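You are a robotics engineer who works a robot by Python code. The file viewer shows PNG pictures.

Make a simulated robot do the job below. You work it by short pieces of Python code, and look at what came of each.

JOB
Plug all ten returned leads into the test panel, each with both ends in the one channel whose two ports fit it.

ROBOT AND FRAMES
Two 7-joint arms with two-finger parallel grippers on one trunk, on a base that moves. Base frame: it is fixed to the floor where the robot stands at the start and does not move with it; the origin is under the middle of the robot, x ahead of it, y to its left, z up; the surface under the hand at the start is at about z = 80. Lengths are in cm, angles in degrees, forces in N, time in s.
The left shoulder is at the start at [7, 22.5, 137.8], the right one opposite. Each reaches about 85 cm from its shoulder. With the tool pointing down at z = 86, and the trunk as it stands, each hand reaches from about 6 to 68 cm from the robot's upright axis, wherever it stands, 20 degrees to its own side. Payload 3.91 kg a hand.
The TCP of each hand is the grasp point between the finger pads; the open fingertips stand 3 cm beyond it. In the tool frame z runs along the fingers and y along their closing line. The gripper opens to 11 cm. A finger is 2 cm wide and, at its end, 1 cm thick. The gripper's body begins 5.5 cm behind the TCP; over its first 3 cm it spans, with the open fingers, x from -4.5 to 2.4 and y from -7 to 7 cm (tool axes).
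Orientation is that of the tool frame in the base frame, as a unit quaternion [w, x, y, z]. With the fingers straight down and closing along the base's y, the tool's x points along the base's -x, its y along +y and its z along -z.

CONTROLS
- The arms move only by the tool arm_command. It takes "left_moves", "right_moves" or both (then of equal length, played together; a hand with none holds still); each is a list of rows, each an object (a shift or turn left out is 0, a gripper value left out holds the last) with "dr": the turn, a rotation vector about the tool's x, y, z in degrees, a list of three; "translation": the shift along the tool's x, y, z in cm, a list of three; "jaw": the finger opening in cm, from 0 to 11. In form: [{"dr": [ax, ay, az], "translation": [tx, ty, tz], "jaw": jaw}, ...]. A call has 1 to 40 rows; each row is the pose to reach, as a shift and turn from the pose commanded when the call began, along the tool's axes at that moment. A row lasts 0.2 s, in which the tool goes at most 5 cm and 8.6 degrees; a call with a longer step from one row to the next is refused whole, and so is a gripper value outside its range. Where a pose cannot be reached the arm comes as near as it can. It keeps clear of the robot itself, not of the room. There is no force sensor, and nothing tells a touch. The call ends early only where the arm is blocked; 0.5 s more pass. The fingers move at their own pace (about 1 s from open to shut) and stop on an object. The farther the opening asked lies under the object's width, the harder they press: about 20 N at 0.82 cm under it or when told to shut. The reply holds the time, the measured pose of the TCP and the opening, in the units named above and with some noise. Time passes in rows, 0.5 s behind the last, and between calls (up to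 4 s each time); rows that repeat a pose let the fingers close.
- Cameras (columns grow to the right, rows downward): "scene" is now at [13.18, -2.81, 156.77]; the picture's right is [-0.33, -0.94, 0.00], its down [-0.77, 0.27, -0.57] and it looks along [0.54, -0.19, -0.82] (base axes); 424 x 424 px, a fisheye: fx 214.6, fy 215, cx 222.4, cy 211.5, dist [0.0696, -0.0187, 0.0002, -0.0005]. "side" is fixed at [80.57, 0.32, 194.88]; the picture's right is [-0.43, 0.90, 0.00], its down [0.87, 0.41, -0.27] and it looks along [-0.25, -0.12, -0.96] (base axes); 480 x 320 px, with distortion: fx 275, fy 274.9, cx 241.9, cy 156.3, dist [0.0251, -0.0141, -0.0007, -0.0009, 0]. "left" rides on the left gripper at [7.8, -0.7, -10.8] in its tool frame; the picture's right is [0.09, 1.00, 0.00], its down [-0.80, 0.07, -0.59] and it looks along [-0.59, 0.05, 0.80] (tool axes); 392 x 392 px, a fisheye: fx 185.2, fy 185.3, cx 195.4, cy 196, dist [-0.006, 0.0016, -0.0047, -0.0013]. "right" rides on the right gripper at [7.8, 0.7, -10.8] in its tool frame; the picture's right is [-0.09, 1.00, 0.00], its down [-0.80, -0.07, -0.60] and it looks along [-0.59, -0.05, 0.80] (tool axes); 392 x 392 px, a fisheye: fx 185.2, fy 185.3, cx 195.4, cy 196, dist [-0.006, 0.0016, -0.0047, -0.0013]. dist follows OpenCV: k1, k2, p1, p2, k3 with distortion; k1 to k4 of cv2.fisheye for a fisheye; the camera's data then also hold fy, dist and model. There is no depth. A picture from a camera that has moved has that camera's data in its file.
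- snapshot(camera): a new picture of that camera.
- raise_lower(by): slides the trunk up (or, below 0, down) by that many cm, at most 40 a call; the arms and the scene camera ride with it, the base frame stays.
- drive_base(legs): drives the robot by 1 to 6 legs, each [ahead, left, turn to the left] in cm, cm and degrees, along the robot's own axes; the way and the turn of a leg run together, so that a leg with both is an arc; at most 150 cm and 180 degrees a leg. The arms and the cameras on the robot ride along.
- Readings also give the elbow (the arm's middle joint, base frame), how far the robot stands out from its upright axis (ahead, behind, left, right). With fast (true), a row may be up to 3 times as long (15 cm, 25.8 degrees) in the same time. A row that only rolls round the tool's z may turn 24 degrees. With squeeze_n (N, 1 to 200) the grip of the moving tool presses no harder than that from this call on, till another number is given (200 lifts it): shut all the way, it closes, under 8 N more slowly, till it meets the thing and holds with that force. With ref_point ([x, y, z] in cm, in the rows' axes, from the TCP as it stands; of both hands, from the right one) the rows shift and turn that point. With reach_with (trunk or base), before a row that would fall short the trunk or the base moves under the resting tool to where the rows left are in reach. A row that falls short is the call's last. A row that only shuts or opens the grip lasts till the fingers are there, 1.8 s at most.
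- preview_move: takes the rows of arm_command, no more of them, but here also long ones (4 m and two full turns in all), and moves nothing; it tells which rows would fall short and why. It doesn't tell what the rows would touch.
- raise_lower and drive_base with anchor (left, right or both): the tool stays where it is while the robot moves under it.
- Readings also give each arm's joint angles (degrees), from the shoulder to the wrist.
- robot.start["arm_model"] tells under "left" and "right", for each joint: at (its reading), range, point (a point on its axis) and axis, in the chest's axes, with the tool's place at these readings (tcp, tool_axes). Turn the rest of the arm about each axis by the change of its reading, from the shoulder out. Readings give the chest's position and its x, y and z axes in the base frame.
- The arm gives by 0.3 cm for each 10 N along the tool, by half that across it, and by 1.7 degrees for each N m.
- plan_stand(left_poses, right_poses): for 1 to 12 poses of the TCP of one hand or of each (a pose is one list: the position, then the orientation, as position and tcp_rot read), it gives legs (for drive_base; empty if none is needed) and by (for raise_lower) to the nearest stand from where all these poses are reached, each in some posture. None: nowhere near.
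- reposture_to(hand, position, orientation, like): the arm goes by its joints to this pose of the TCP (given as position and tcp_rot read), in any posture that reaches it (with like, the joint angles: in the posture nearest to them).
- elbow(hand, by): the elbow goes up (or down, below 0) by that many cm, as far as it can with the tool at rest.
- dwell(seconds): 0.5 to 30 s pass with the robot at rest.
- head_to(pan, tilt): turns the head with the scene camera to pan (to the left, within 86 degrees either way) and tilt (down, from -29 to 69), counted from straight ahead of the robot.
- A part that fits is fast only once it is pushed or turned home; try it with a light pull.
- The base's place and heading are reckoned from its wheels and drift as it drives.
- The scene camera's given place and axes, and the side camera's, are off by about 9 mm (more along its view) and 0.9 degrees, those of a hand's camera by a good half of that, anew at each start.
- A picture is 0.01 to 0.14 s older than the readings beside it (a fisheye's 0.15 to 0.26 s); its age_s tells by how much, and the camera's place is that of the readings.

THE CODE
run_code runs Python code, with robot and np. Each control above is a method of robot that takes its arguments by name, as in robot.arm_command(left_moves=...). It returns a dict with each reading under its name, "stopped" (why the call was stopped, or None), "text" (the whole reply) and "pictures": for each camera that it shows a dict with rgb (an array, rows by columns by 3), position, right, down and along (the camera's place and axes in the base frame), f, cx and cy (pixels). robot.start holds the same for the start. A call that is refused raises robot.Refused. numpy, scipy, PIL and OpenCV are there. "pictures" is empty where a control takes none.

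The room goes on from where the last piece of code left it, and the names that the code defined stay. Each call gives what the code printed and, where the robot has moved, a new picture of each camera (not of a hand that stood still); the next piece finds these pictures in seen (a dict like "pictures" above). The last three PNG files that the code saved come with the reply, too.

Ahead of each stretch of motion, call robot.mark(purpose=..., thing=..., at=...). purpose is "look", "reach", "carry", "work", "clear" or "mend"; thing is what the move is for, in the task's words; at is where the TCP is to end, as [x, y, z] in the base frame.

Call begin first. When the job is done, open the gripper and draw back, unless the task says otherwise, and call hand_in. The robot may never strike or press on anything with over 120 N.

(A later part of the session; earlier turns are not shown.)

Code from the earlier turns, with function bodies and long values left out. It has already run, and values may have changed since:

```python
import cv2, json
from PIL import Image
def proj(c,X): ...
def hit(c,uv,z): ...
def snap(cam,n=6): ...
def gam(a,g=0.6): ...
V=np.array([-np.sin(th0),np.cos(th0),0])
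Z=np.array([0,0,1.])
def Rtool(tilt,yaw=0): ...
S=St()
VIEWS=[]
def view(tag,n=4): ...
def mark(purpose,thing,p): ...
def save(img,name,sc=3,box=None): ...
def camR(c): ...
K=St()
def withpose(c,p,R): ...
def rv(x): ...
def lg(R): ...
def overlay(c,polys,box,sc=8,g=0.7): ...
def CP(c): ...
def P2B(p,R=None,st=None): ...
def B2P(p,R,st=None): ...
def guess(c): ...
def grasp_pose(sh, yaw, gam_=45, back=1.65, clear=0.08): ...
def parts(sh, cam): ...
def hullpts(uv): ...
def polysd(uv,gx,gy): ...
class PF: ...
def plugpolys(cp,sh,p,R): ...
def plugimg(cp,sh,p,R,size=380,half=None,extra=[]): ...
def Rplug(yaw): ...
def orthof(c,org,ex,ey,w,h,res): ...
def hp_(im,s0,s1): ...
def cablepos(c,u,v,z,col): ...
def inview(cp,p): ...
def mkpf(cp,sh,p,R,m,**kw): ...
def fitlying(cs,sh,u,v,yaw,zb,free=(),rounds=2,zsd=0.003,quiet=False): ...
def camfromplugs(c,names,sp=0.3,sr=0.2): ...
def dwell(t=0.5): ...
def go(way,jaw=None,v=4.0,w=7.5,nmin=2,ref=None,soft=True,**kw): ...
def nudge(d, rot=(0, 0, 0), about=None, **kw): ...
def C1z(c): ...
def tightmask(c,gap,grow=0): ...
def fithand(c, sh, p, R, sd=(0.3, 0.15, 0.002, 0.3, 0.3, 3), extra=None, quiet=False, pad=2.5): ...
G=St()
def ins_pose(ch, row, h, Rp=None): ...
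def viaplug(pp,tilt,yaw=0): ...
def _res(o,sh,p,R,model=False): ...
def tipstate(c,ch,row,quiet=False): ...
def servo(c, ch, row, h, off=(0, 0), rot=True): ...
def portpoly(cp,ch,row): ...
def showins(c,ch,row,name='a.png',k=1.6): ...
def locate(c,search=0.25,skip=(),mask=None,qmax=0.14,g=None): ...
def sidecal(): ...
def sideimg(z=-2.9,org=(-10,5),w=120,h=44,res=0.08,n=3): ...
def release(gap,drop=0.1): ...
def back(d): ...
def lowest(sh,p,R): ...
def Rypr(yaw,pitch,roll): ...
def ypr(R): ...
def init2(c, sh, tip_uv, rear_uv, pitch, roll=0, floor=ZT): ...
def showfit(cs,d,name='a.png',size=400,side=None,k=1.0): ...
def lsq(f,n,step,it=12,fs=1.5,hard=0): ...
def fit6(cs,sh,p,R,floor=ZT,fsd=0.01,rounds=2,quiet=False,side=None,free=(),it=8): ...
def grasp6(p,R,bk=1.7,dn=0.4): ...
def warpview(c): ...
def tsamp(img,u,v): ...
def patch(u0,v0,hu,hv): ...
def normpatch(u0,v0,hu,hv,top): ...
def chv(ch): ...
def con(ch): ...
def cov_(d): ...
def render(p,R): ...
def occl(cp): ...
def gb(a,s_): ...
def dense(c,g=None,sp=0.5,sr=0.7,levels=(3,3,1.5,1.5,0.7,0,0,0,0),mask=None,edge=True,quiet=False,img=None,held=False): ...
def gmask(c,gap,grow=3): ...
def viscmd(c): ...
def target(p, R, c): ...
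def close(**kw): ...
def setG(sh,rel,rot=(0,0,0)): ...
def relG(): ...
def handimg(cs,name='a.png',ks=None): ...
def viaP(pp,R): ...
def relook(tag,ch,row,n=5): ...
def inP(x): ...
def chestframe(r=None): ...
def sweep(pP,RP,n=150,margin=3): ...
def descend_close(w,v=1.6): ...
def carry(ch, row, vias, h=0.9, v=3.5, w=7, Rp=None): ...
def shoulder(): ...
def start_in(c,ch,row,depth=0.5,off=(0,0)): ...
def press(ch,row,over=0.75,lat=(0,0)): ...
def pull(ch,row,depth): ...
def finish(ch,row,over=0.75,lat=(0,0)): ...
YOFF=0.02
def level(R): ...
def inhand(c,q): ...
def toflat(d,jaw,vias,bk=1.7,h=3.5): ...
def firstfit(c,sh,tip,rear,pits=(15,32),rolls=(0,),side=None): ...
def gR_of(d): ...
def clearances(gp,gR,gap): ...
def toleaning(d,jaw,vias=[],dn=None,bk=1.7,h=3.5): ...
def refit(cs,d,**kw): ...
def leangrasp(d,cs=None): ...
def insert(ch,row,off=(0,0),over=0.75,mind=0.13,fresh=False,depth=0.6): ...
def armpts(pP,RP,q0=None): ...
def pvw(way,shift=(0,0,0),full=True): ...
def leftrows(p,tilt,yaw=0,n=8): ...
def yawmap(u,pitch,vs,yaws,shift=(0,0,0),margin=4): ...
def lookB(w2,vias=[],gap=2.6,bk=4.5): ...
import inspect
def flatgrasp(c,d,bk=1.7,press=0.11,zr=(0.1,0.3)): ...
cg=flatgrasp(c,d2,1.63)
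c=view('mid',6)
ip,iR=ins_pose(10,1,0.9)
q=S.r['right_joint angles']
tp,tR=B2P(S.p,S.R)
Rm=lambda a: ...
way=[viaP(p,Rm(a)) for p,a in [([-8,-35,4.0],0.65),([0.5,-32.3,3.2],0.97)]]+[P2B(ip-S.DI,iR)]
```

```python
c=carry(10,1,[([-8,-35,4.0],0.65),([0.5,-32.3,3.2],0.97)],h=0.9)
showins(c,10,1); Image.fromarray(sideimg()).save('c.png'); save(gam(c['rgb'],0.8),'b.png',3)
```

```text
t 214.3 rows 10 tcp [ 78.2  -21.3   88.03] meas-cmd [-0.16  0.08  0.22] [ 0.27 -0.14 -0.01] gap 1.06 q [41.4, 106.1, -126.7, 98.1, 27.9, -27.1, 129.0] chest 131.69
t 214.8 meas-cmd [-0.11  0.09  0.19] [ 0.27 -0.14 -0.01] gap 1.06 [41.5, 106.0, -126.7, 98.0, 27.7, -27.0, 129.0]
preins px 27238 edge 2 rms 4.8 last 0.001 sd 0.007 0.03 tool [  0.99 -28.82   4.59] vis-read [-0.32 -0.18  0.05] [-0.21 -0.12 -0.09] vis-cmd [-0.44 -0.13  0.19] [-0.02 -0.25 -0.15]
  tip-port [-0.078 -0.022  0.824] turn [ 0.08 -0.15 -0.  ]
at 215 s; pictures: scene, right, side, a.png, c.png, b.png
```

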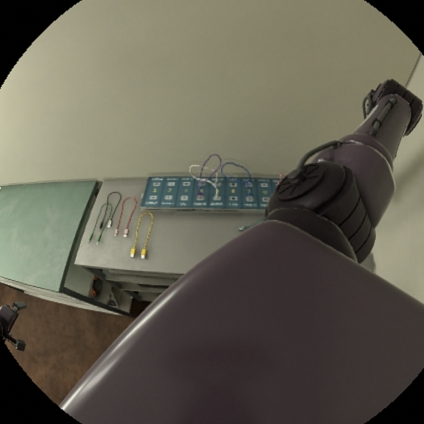

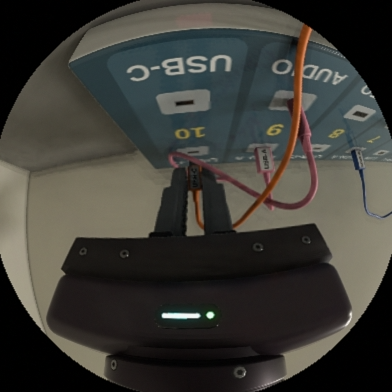

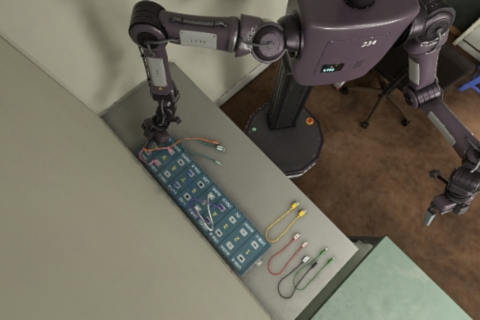

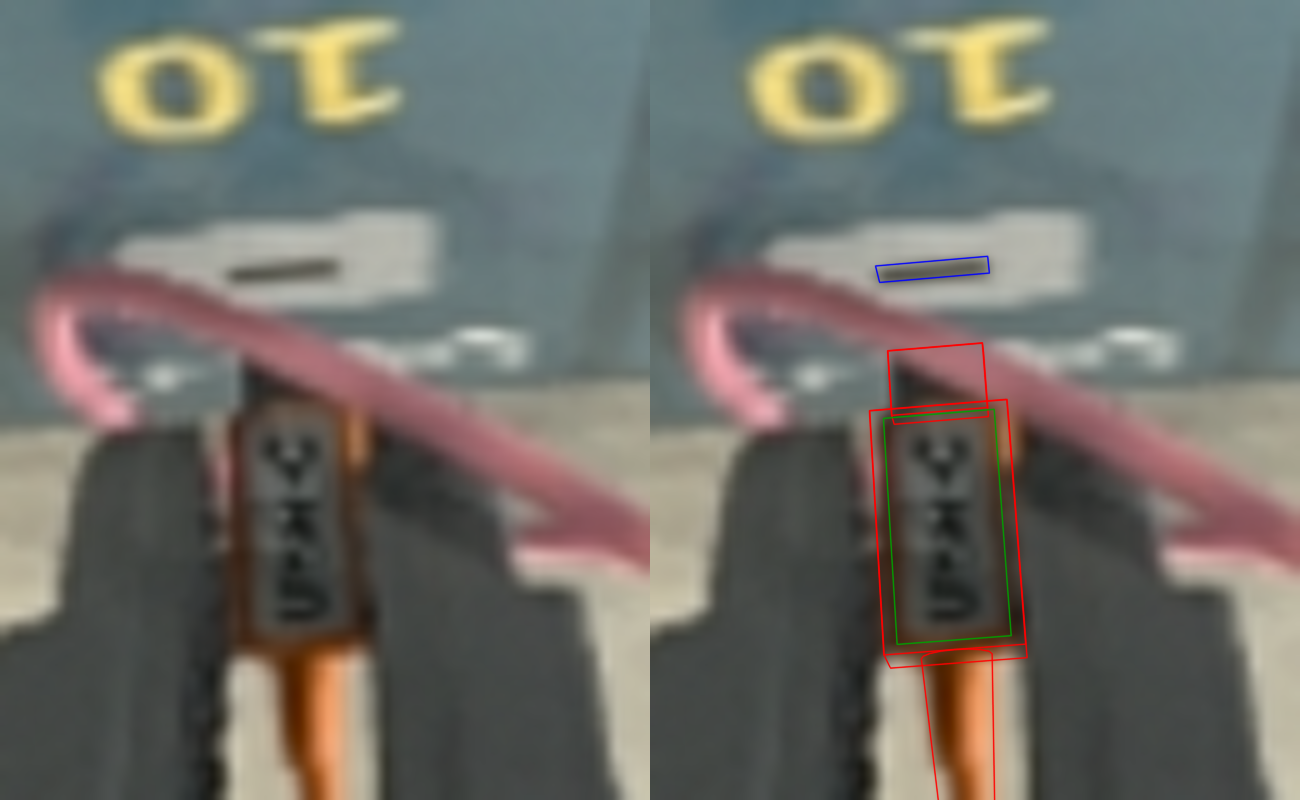

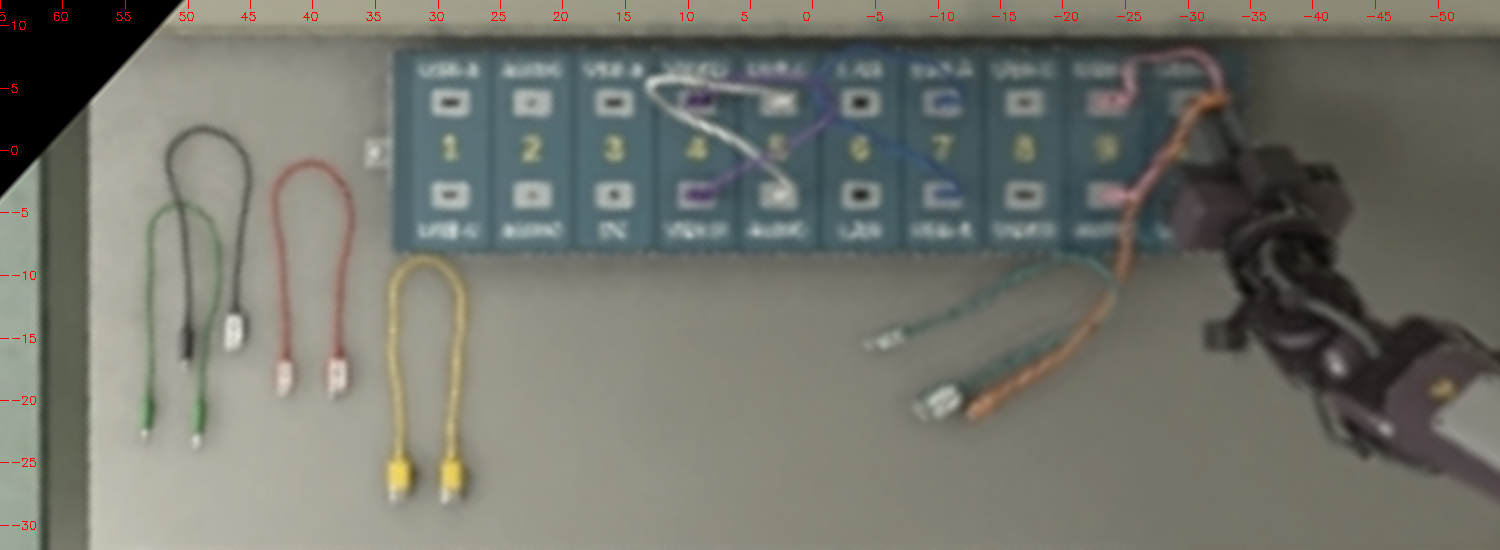

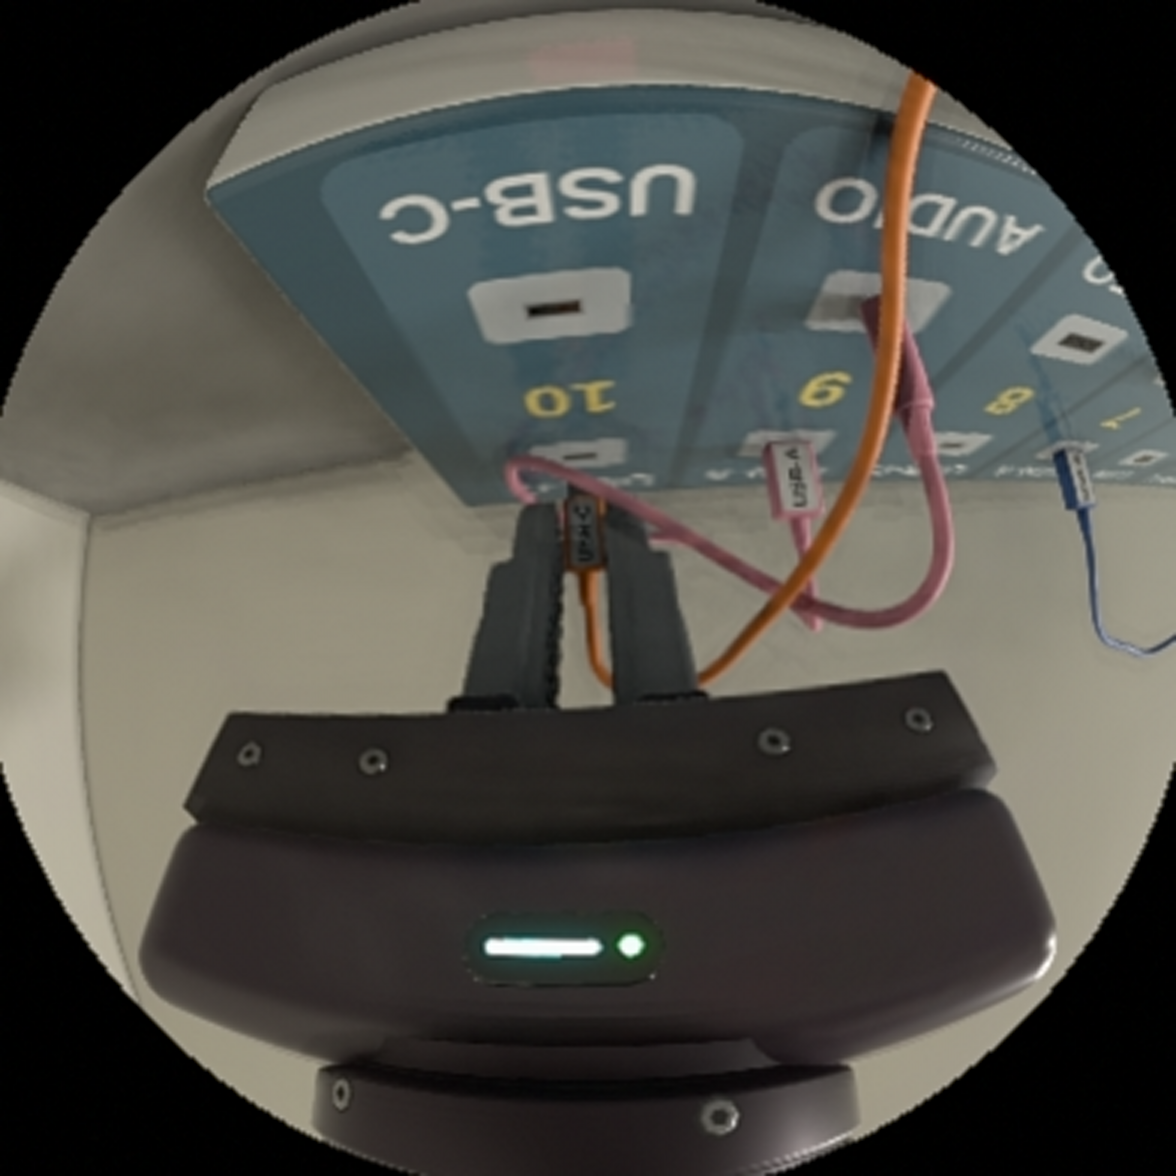

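```python
cp=CP(c); sp=S.sidepic; print(sp['position'].round(1), cp['position'].round(2))
c2=dict(c); c2['rgb']=c['rgb']*1.6
Image.fromarray(overlay(c2,[],(155,135,325,225),8,0.85)).save('b.png')
# side picture near channel 10, with the hand camera's rays drawn in
pts=[(171,163),(169.5,157),(172,154.5),(178,155),(186,158),(196,163),(206,168),(222,177),(245,190),(268,202),(285,207)]
sp=withpose(snap('side',12),*K.side)
c0=proj(sp,np.array([2.,-28,1])); box=(int(c0[0]-22),int(c0[1]-18),int(c0[0]+22),int(c0[1]+22)); sc=22
im=overlay(sp,[],box,sc,0.8).copy(); im0=im.copy()
for i,px_ in enumerate(pts):
    out=[]
    for z in (0.2,0.6,1.0,1.5,2,3,4):
        X=hit(cp,px_,z) if True else None
        uv=(proj(sp,X)-box[:2]+0.5)*sc; out.append(X.round(1).tolist()); cv2.circle(im,tuple(int(a) for a in uv),3,{0.2:(255,0,0),0.6:(255,255,0),1.0:(0,255,0),1.5:(0,255,255),2:(0,0,255),3:(255,0,255),4:(255,255,255)}[z],-1)
    print(px_,out)
Image.fromarray(np.hstack([im0,im])).save('a.png')
```

```text
[ -2.9  22.4 111.4] [-11.83 -28.18   6.53]
(171, 163) [[5.6, -31.1, 0.2], [4.5, -31.0, 0.6], [3.4, -30.8, 1.0], [2.0, -30.5, 1.5], [0.6, -30.3, 2.0], [-2.1, -29.8, 3.0], [-4.9, -29.4, 4.0]]
(169.5, 157) [[3.9, -31.0, 0.2], [2.9, -30.8, 0.6], [1.9, -30.6, 1.0], [0.7, -30.4, 1.5], [-0.6, -30.2, 2.0], [-3.1, -29.7, 3.0], [-5.5, -29.3, 4.0]]
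(172, 154.5) [[3.4, -30.7, 0.2], [2.4, -30.5, 0.6], [1.5, -30.3, 1.0], [0.3, -30.1, 1.5], [-1.0, -30.0, 2.0], [-3.4, -29.6, 3.0], [-5.8, -29.2, 4.0]]
(178, 155) [[3.6, -30.2, 0.2], [2.7, -30.0, 0.6], [1.7, -29.9, 1.0], [0.5, -29.7, 1.5], [-0.8, -29.6, 2.0], [-3.2, -29.3, 3.0], [-5.7, -29.0, 4.0]]
(186, 158) [[4.6, -29.5, 0.2], [3.5, -29.4, 0.6], [2.5, -29.4, 1.0], [1.2, -29.2, 1.5], [-0.1, -29.1, 2.0], [-2.7, -28.9, 3.0], [-5.3, -28.7, 4.0]]
(196, 163) [[6.3, -28.7, 0.2], [5.1, -28.6, 0.6], [4.0, -28.6, 1.0], [2.5, -28.6, 1.5], [1.1, -28.5, 2.0], [-1.7, -28.4, 3.0], [-4.6, -28.4, 4.0]]
(206, 168) [[8.2, -27.6, 0.2], [7.0, -27.7, 0.6], [5.7, -27.7, 1.0], [4.1, -27.7, 1.5], [2.5, -27.8, 2.0], [-0.6, -27.9, 3.0], [-3.8, -28.0, 4.0]]
(222, 177) [[12.9, -25.4, 0.2], [11.3, -25.6, 0.6], [9.8, -25.8, 1.0], [7.8, -26.0, 1.5], [5.9, -26.2, 2.0], [2.0, -26.6, 3.0], [-2.0, -27.1, 4.0]]
(245, 190) [[24.8, -19.6, 0.2], [22.5, -20.1, 0.6], [20.2, -20.7, 1.0], [17.3, -21.4, 1.5], [14.4, -22.0, 2.0], [8.6, -23.4, 3.0], [2.8, -24.7, 4.0]]
(268, 202) [[54.9, -4.0, 0.2], [50.7, -5.5, 0.6], [46.5, -7.1, 1.0], [41.2, -9.0, 1.5], [35.9, -10.9, 2.0], [25.4, -14.7, 3.0], [14.8, -18.5, 4.0]]
(285, 207) [[99.2, 23.5, 0.2], [92.2, 20.3, 0.6], [85.2, 17.0, 1.0], [76.4, 12.9, 1.5], [67.6, 8.8, 2.0], [50.1, 0.7, 3.0], [32.5, -7.5, 4.0]]
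at 215 s; pictures: b.png, a.png
```

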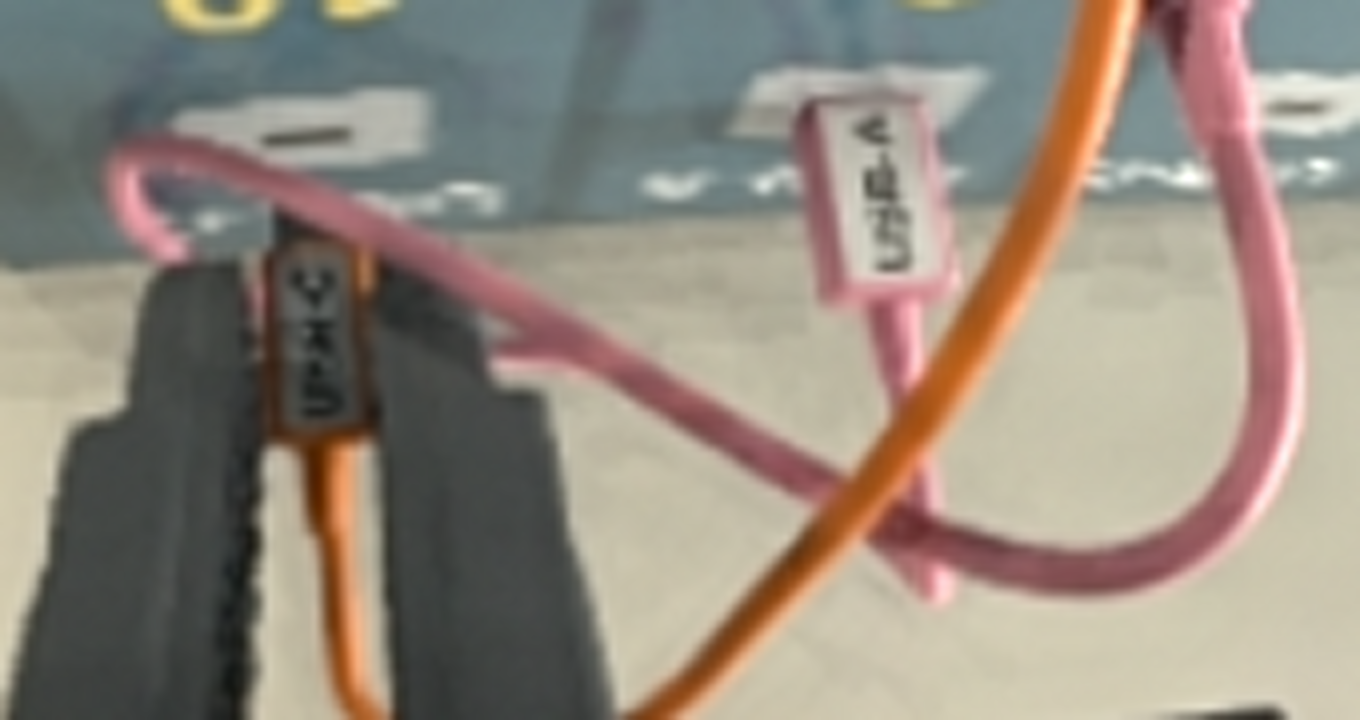

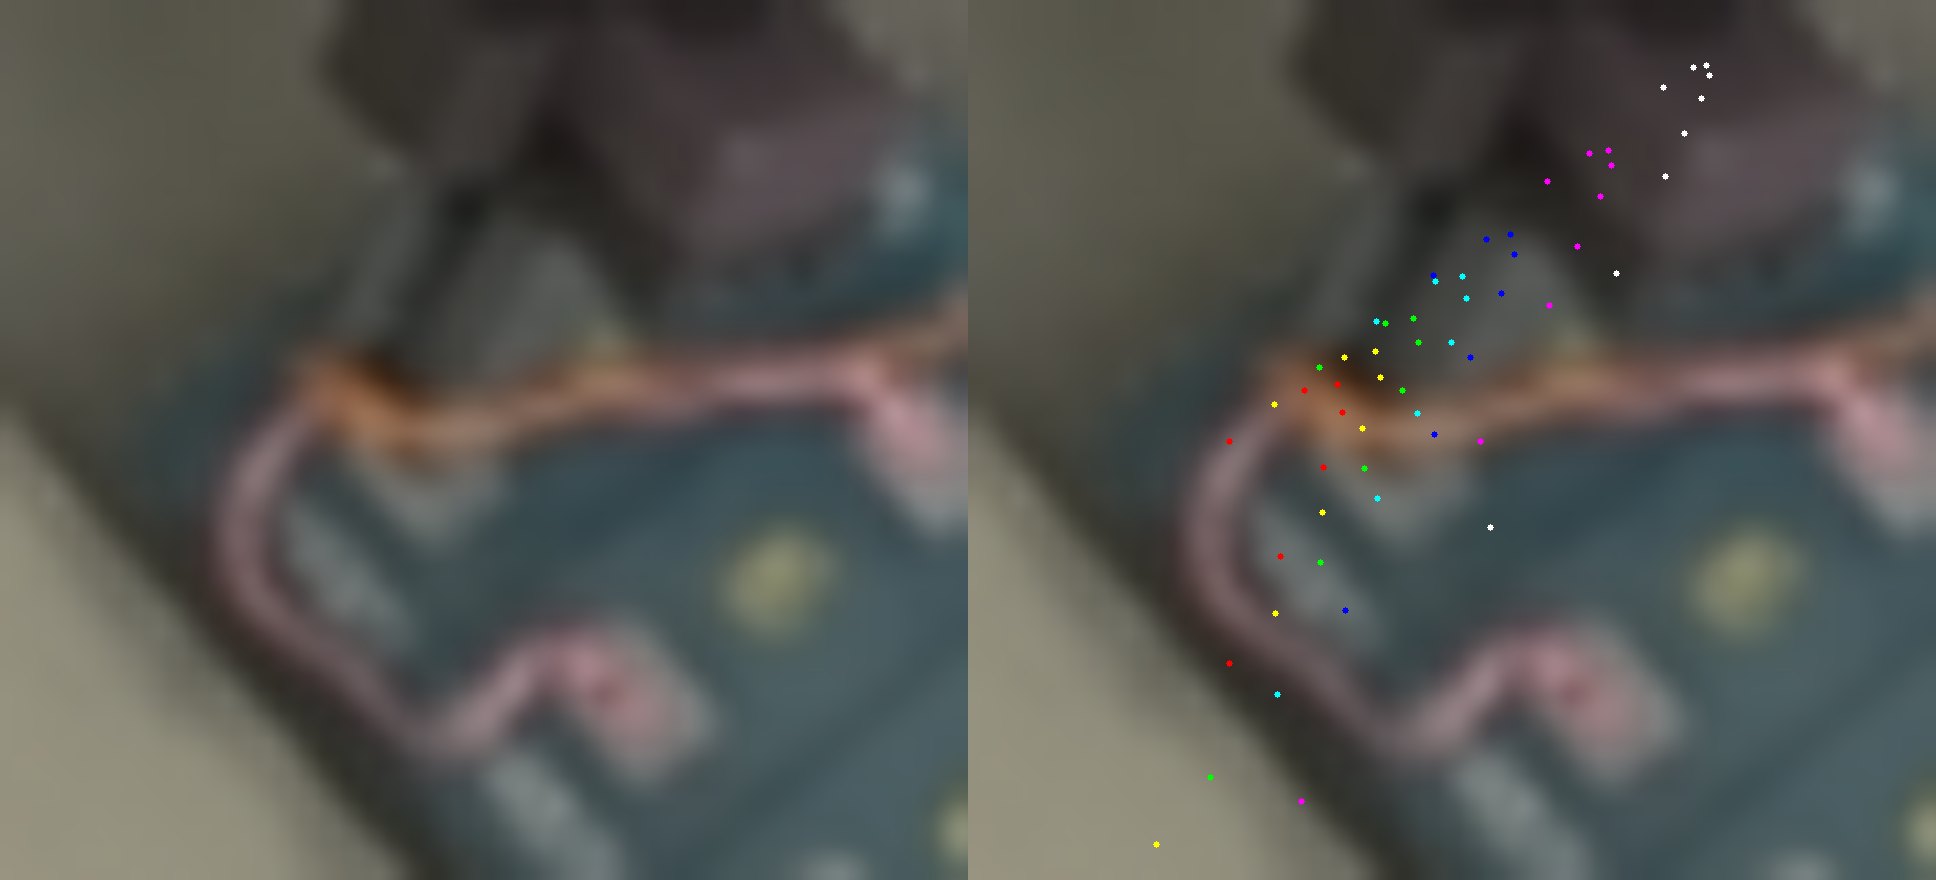

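```python
w=nudge([0.9,0,2.2]); mark('mend',S.thing,w[0]); go([w],v=1.5)
c=view('lift',6); dense(c,guess(c),held=True); tipstate(c,10,1)
c2=dict(c); c2['rgb']=c['rgb']*1.6
Image.fromarray(overlay(c2,[],(145,105,325,225),7,0.85)).save('b.png'); Image.fromarray(sideimg(org=(-8,-20),w=44,h=36,res=0.05,n=8)).save('c.png')
```

```text
t 215.5 rows 3 tcp [ 79.17 -21.35  90.24] meas-cmd [-0.08  0.04  0.23] [ 0.23 -0.15  0.09] gap 1.06 q [41.5, 110.7, -122.6, 100.4, 23.8, -24.8, 127.7] chest 131.68
lift px 28646 edge 2 rms 4.3 last 0.007 sd 0.007 0.03 tool [  1.87 -28.81   6.91] vis-read [-0.38 -0.06  0.06] [-0.22 -0.12 -0.15] vis-cmd [-0.45 -0.12  0.31] [-0.06 -0.28 -0.12]
  tip-port [ 0.809 -0.014  3.144] turn [ 0.04 -0.18  0.03]
at 217 s; pictures: scene, right, side, b.png, c.png
```

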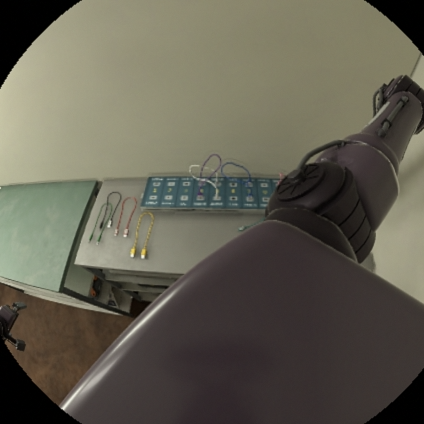

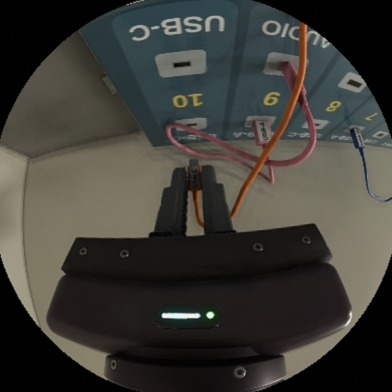

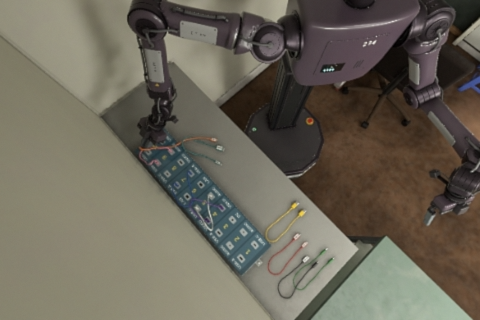

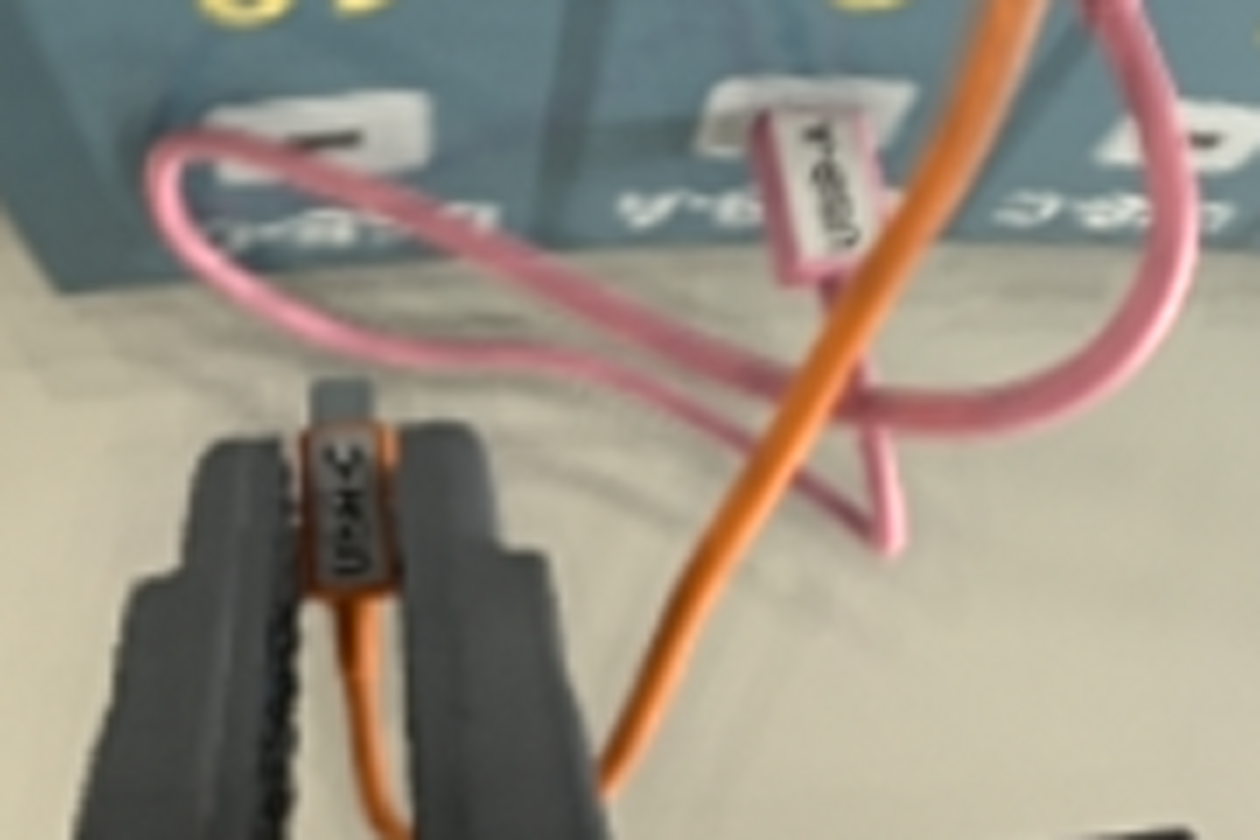

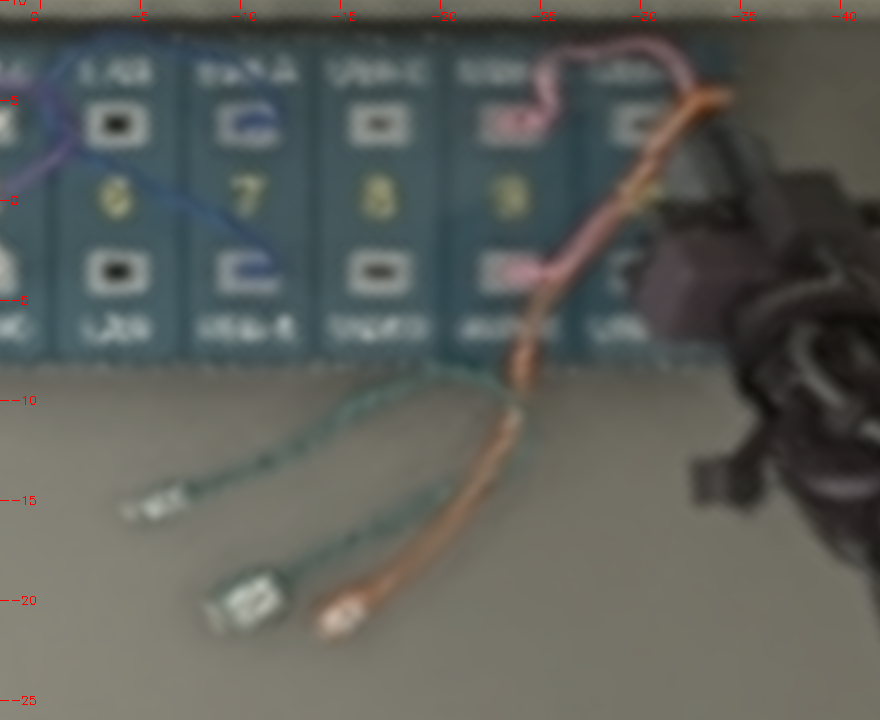

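```python
cp0=CP(VIEWS[-2]); cp1=CP(VIEWS[-1])
def b2px(p,box,sc): return np.array(p)/sc+np.array(box[:2])-0.5
A=np.array([b2px(p,(145,105),7) for p in [(165,185),(172,155),(205,140),(250,150),(300,170),(350,190),(400,212),(500,258),(600,305),(700,355),(800,392)]])
B=np.array([b2px(p,(155,135),8) for p in [(150,235),(124,200),(128,168),(160,153),(220,166),(300,203),(400,250),(500,303),(600,358),(700,422),(800,482),(900,530),(1000,568)]])
Bf=np.vstack([np.linspace(B[i],B[i+1],20) for i in range(len(B)-1)])
for a in A:
    zs=np.arange(0.1,5,0.02); X=np.array([hit(cp1,a,z) for z in zs]); U=proj(cp0,X); D=np.linalg.norm(U[:,None]-Bf[None],axis=2).min(1)
    loc=[i for i in range(len(zs)) if D[i]<0.6 and D[i]==D[max(0,i-8):i+9].min()]
    print(a.round(1),[X[i].round(2).tolist() for i in loc],D.min().round(2))
```

```text
[168.1 130.9] [[4.18, -30.95, 0.1], [2.41, -30.63, 1.12]] 0.02
[169.1 126.6] [[2.76, -30.6, 0.5], [-0.07, -30.1, 2.22]] 0.01
[173.8 124.5] [[2.17, -30.1, 0.7]] 0.12
[180.2 125.9] [[2.19, -29.58, 0.9]] 0.23
[187.4 128.8] [[2.26, -29.01, 1.2]] 0.11
[194.5 131.6] [[2.13, -28.45, 1.6]] 0.1
[201.6 134.8] [[2.17, -27.91, 1.92]] 0.22
[215.9 141.4] [[2.06, -26.87, 2.64]] 0.1
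[230.2 148.1] [[1.73, -25.89, 3.42]] 0.29
[244.5 155.2] [[1.17, -25.03, 4.26]] 0.31
[258.8 160.5] [[0.37, -24.31, 4.98]] 0.35
at 217 s; pictures: none, as the robot has not moved
```

```python
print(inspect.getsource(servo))
c=VIEWS[-1]
w0=servo(c,10,1,0.75,(0.8,YOFF)); w1=servo(c,10,1,0.5,(-0.25,YOFF)); w2=servo(c,10,1,0.5,(0.0,YOFF))
mark('carry',S.thing,w2[0]); go([w0,w1],v=1.2,soft=False); dwell()
c=view('preins',6); dense(c,guess(c),held=True); tipstate(c,10,1); showins(c,10,1)
```

```text
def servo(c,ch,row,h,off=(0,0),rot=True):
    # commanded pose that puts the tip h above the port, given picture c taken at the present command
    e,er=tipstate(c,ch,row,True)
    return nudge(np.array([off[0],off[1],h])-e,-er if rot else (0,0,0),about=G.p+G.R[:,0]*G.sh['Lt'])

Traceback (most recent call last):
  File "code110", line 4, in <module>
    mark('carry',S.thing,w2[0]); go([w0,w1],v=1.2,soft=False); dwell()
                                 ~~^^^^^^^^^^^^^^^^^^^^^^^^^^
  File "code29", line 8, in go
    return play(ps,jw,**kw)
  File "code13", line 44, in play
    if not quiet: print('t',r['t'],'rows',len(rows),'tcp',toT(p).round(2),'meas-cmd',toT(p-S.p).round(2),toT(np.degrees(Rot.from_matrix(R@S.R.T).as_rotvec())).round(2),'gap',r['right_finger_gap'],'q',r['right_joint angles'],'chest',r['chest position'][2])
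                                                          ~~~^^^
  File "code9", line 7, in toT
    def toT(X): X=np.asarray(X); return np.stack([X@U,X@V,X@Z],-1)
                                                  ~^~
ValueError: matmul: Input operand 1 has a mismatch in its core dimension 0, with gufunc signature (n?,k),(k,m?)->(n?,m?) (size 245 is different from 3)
at 218 s; pictures: scene, right, side
```

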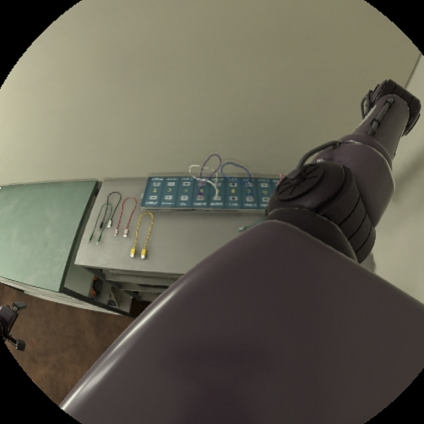

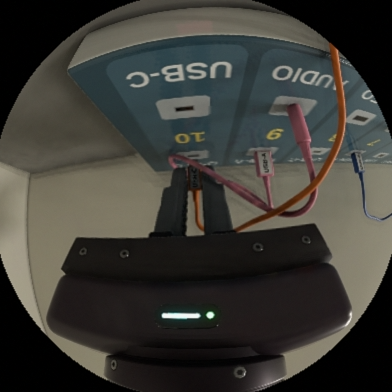

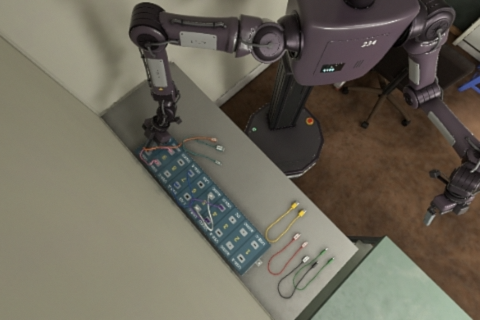

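```python
U=np.cross(V,Z); print(U,V,Z, S.r['stopped'])
import types,dis
used={}
for k,f in list(globals().items()):
    if isinstance(f,types.FunctionType) and f.__globals__ is globals():
        def names(co):
            s={i.argval for i in dis.get_instructions(co) if i.opname=='LOAD_GLOBAL'}
            for x in co.co_consts:
                if isinstance(x,types.CodeType): s|=names(x)
            return s
        for n in names(f.__code__):
            if n in globals() and not callable(globals()[n]) and not isinstance(globals()[n],types.ModuleType): used.setdefault(n,[]).append(k)
print({k:v[:4] for k,v in used.items()})
c=view('preins',6); dense(c,guess(c),held=True); tipstate(c,10,1); showins(c,10,1)
```

```text
[ 0.93041757 -0.36650123  0.        ] [0.36650123 0.93041757 0.        ] [0. 0. 1.] None
{'robot': ['snap', 'play', 'mark', 'dwell'], 'U': ['T', 'toT'], 'V': ['T', 'toT'], 'Z': ['T', 'toT'], '_AM': ['fk', 'ik', 'sols', 'best'], 'rng': ['sols', 'reachmap', 'reach2', 'sweep'], 'S': ['view', 'path', 'play', 'go'], 'VIEWS': ['view', 'handeye', 'locate', 'relook'], 'LOG': ['play', 'dwell'], 'RT': ['PB', 'handeye', 'sidecal'], 'K': ['portP', 'camtool', 'fitplate', 'fitaspect'], 'BODY': ['gmask'], 'TYPES': ['fitplate', 'portpoly'], 'HOLE': ['fitplate', 'portpoly'], 'NOMR': ['toolfromcam', 'handeye'], 'NOMp': ['toolfromcam', 'handeye'], 'V0': ['handeye', 'fres'], 'FC': ['fres'], 'ZT': ['grasp_pose', 'C1z', 'fit6', 'dense'], '_an': ['cone'], 'EV': ['cablepos', 'sideimg'], 'EU': ['cablepos', 'sideimg'], 'PL': ['camfromplugs'], 'G': ['ins_pose', 'viaplug', 'tipstate', 'servo'], 'RINS': ['ins_pose', 'tipstate'], 'C0': ['sidecal'], 'RN': ['grasp6', 'setG', 'relG', 'inhand'], 'C1': ['grasp6', 'setG', 'relG', 'inhand'], 'TR': ['warpview', 'tsamp', 'cov_', 'render'], 'TX':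 ['warpview', 'patch', 'normpatch'], 'TW': ['tsamp', 'normpatch', 'render'], 'TH': ['tsamp', 'normpatch', 'render'], 'Y0': ['normpatch', 'con'], 'TEXP': ['render'], 'RAY2': ['render'], 'RAY1': ['render'], 'PLUGGED': ['occl', 'finish'], 'LUM': ['edgepts', 'dense', '_edgepts', 'handimg'], 'EDGE_U': ['dense'], 'tR': ['Rm'], 'iR': ['Rm'], 'YOFF': ['start_in', 'carry'], 'Rl': ['leftrows'], 'Rb': ['leftrows'], 'hd': ['leftrows'], 'pl': ['leftrows']}
preins px 26573 edge 2 rms 4.8 last 0.004 sd 0.007 0.03 tool [  0.87 -28.78   4.3 ] vis-read [-0.28 -0.05  0.07] [-0.22  0.01 -0.07] vis-cmd [-0.41 -0.12  0.33] [ 0.01 -0.38 -0.09]
  tip-port [-0.198  0.02   0.525] turn [ 0.07 -0.1   0.03]
at 218 s; pictures: a.png
```

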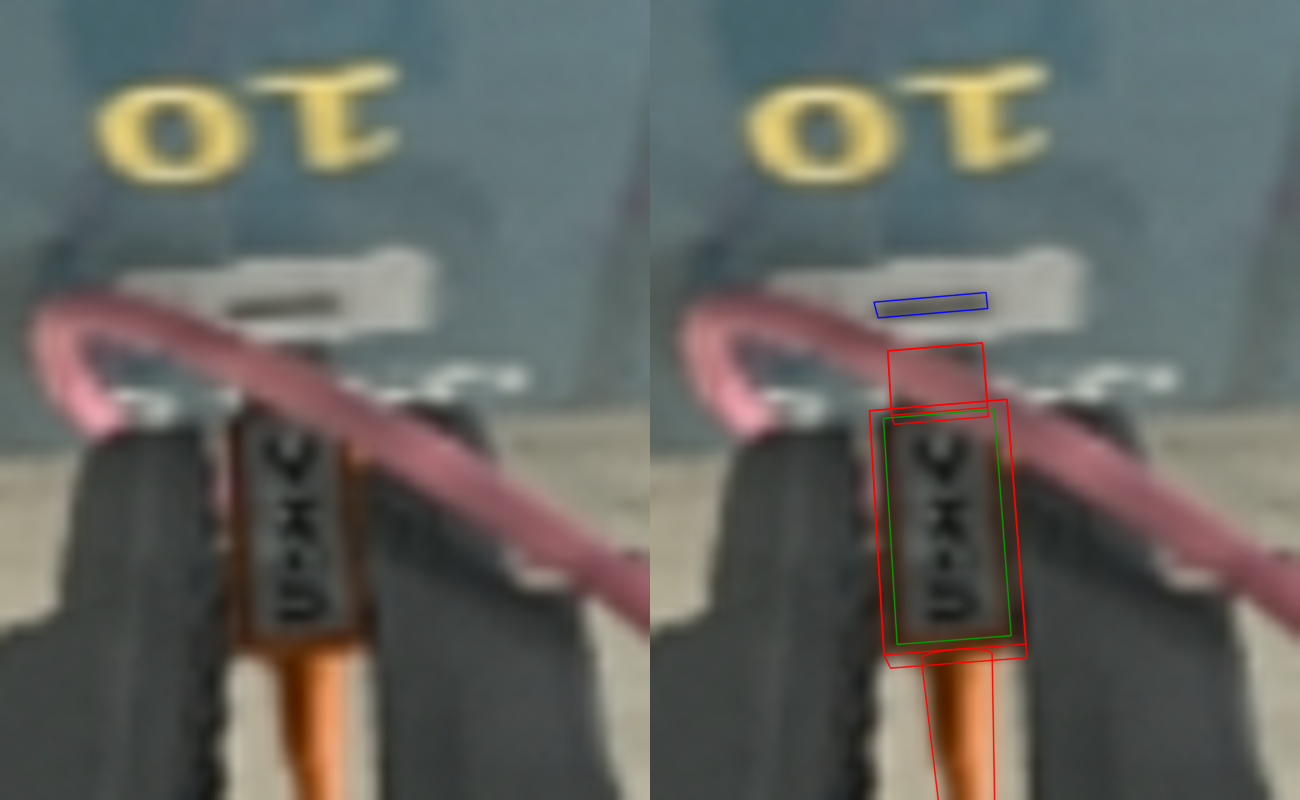

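```python
c=start_in(VIEWS[-1],10,1,depth=0.6); showins(c,10,1)
```

```text
t 219.5 rows 5 tcp [ 78.22 -21.3   86.91] meas-cmd [-0.2   0.04  0.66] [-0.22 -0.9  -0.1 ] gap 1.06 q [40.0, 101.9, -127.5, 95.1, 29.3, -29.1, 131.1] chest 132.0
in px 26884 edge 1 rms 4.6 last 0.001 sd 0.007 0.04 tool [  1.04 -28.71   3.64] vis-read [-0.29 -0.07  0.16] [-0.23 -0.03 -0.09] vis-cmd [-0.44 -0.06  0.79] [-0.48 -0.95 -0.2 ]
  tip-port [ 0.005  0.045 -0.112] turn [-0.5  -0.58 -0.1 ]
at 219 s; pictures: scene, right, side, a.png
```

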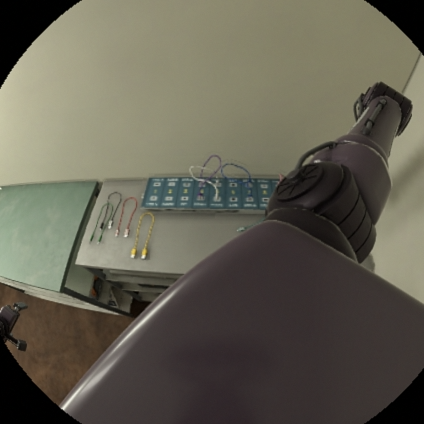

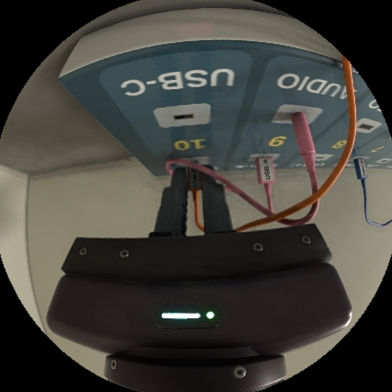

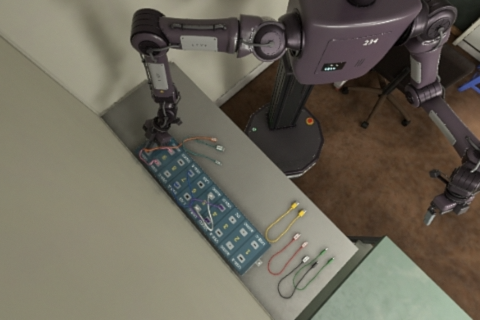

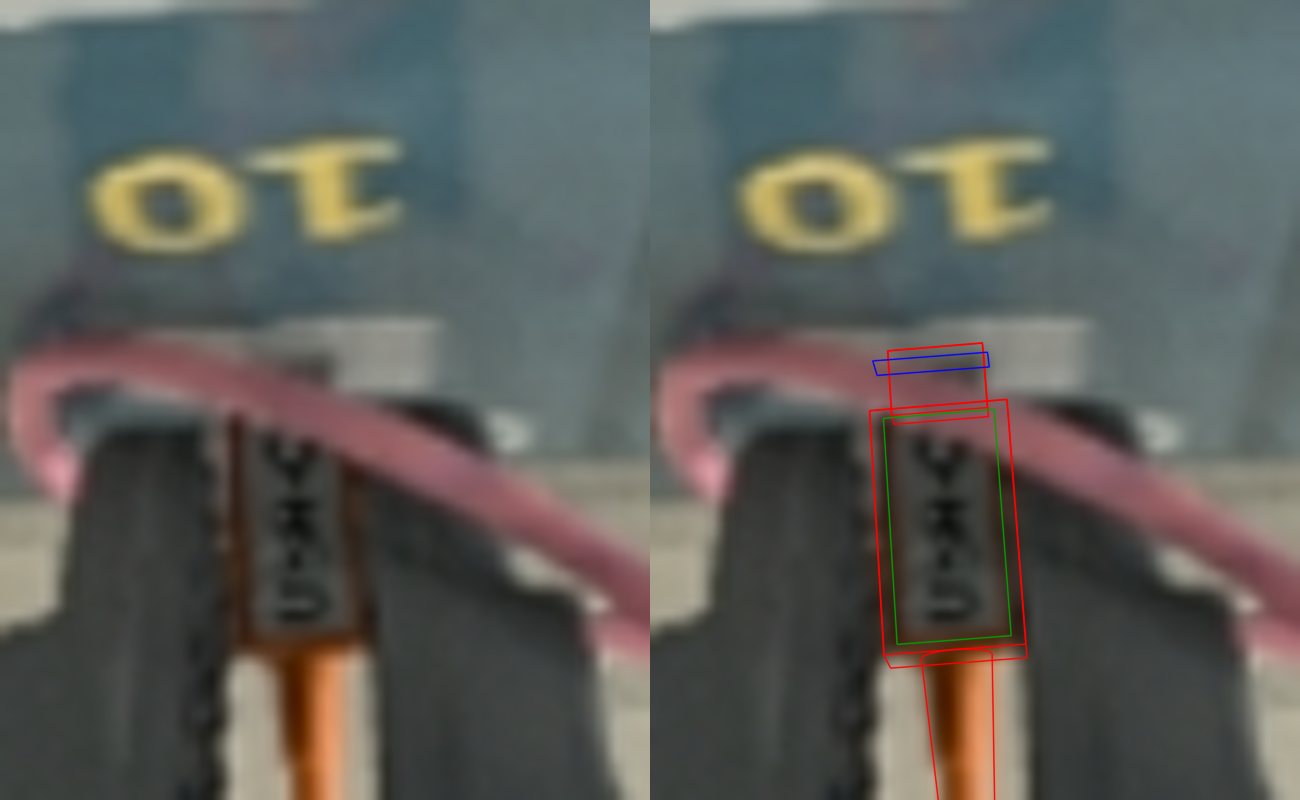

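```python
print(finish(10,1))
```

```text
t 220.1 rows 3 tcp [ 78.4  -21.38  86.48] meas-cmd [-0.09 -0.04  0.95] [-0.15 -1.11  0.08] gap 1.06 q [40.0, 101.2, -127.5, 94.1, 28.4, -28.3, 132.0] chest 132.07
home px 26478 edge 2 rms 4.8 last 0.002 sd 0.007 0.04 tool [  1.06 -28.77   3.21] vis-read [-0.36 -0.02  0.16] [ 0.1  -0.43 -0.36] vis-cmd [-0.5  -0.12  1.08] [-0.1  -1.49 -0.37]
  tip-port [ 0.01   0.003 -0.547] turn [-0.11 -0.42 -0.27]
t 220.8 rows 3 tcp [ 78.43 -21.39  86.51] meas-cmd [ 0.01 -0.05  0.04] [0.18 0.07 0.01] gap 1.06 q [39.9, 102.1, -127.1, 95.0, 28.2, -28.0, 131.6] chest 132.17
pull px 26901 edge 2 rms 4.7 last 0.004 sd 0.007 0.04 tool [  1.11 -28.75   3.2 ] vis-read [-0.37 -0.06  0.07] [-0.71 -0.31 -0.22] vis-cmd [-0.37 -0.1   0.13] [-0.58 -0.22 -0.25]
  tip-port [ 0.022 -0.001 -0.585] turn [-0.59  0.15 -0.16]
HOME, depth 0.547 -> 0.585
True
at 221 s; pictures: scene, right, side, a.png
```

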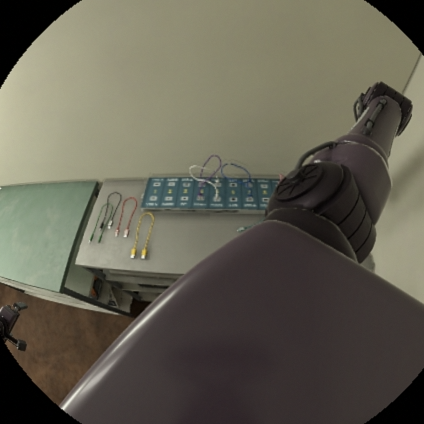

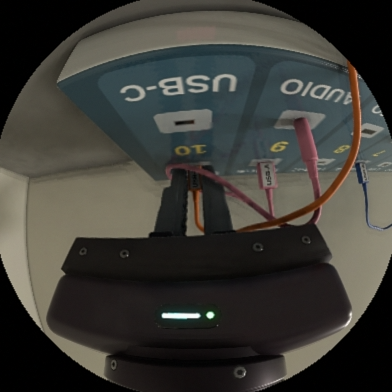

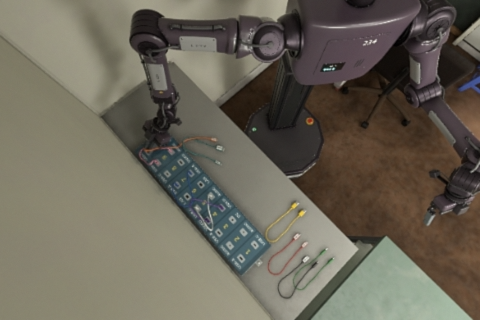

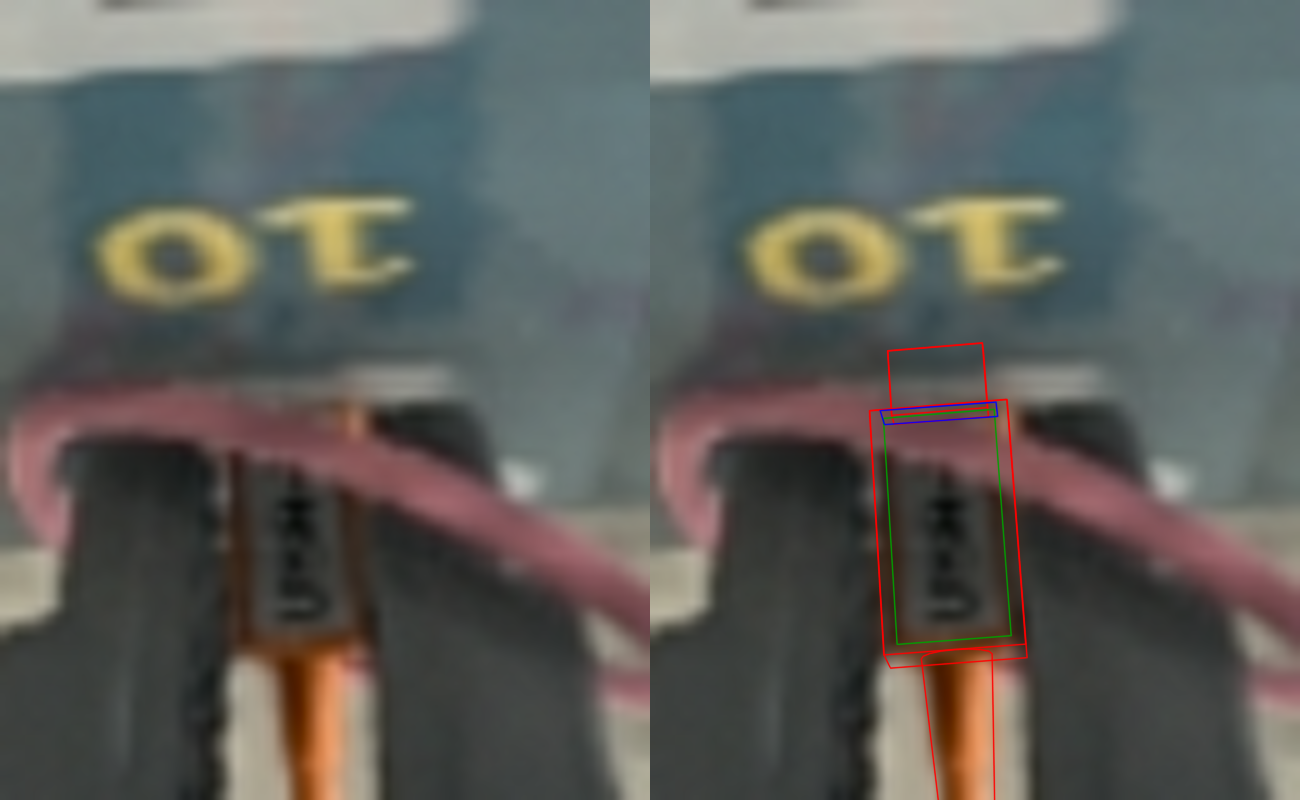

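```python
Image.fromarray(sideimg(org=(-12,-14),w=40,h=32,res=0.04,n=10)).save('c.png')
for sh_ in [(0,0,0),(0,12,0),(0,22,0)]:
    yawmap(-15.6,0,[-5,-12],range(-90,-20,10),sh_)
for y in (-45,-55,-68):
    gp,gR=grasp_pose((-15.6,-5),y,back=1.63,clear=0)
    print(y,[pvw([P2B(gp,gR)],s,full=False)[:60] for s in [(0,0,0),(0,12,0),(0,22,0)]]); sweep(gp,gR)
```

```text
u -15.6 pitch 0 shift (0, 0, 0) yaws [-90, -80, -70, -60, -50, -40, -30]
  -5  . . o o o o o
 -12  . . o o o o o
u -15.6 pitch 0 shift (0, 12, 0) yaws [-90, -80, -70, -60, -50, -40, -30]
  -5  . o o o o o o
 -12  o o o o o o o
u -15.6 pitch 0 shift (0, 22, 0) yaws [-90, -80, -70, -60, -50, -40, -30]
  -5  o o o o o o o
 -12  o o o o o o o
-45 ['right hand would fall short: row 1 (row 1: joint 3, 7 at its', 'right hand would fall short: row 1 (row 1: joint 3, 7 at its', 'right hand would fall short: row 1 (row 1: joint 3, 7 at its']
   [-30.  73. -10.  75. -55.  39. 169.] elbow [-20. -29.  40.]
   [-30.  73. -10.  75. -55.  39. 169.] elbow [-20. -29.  40.]
   [-30.  73. -10.  75. -55.  39. 169.] elbow [-20. -29.  40.]
   [-30.  72. -10.  75. -56.  39. 169.] elbow [-20. -29.  40.]
   [-26.  61.   4.  69. -75.  26. 156.] elbow [-22. -29.  35.]
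-55 ['right hand would fall short: row 1 (row 1: joint 3, 7 at its', 'right hand would fall short: row 1 (row 1: joint 3, 7 at its', 'right hand would fall short: row 1 (row 1: joint 3, 7 at its']
   [-41.  60.  13.  78. -62.  29. 169.] elbow [-24. -32.  37.]
   [-41.  60.  13.  78. -62.  29. 169.] elbow [-24. -32.  37.]
   [-39.  58.  14.  77. -66.  27. 167.] elbow [-25. -32.  36.]
   [-37.  55.  17.  75. -72.  23. 164.] elbow [-26. -31.  34.]
   [-32.  48.  24.  72. -81.  14. 158.] elbow [-28. -30.  31.]
-68 ['every row is in reach', 'every row is in reach', 'right hand would fall short: row 1 (row 1: joint 3, 5 at its']
   [-41.  41.  32.  81. -73.  13. 169.] elbow [-32. -33.  31.]
   [-41.  41.  32.  81. -73.  13. 169.] elbow [-32. -33.  31.]
   [-39.  39.  33.  80. -75.  11. 168.] elbow [-33. -32.  30.]
   [-36.  36.  37.  79. -80.   6. 165.] elbow [-33. -31.  29.]
   [-35.  35.  37.  78. -81.   5. 165.] elbow [-33. -31.  28.]
at 221 s; pictures: scene, side, c.png
```

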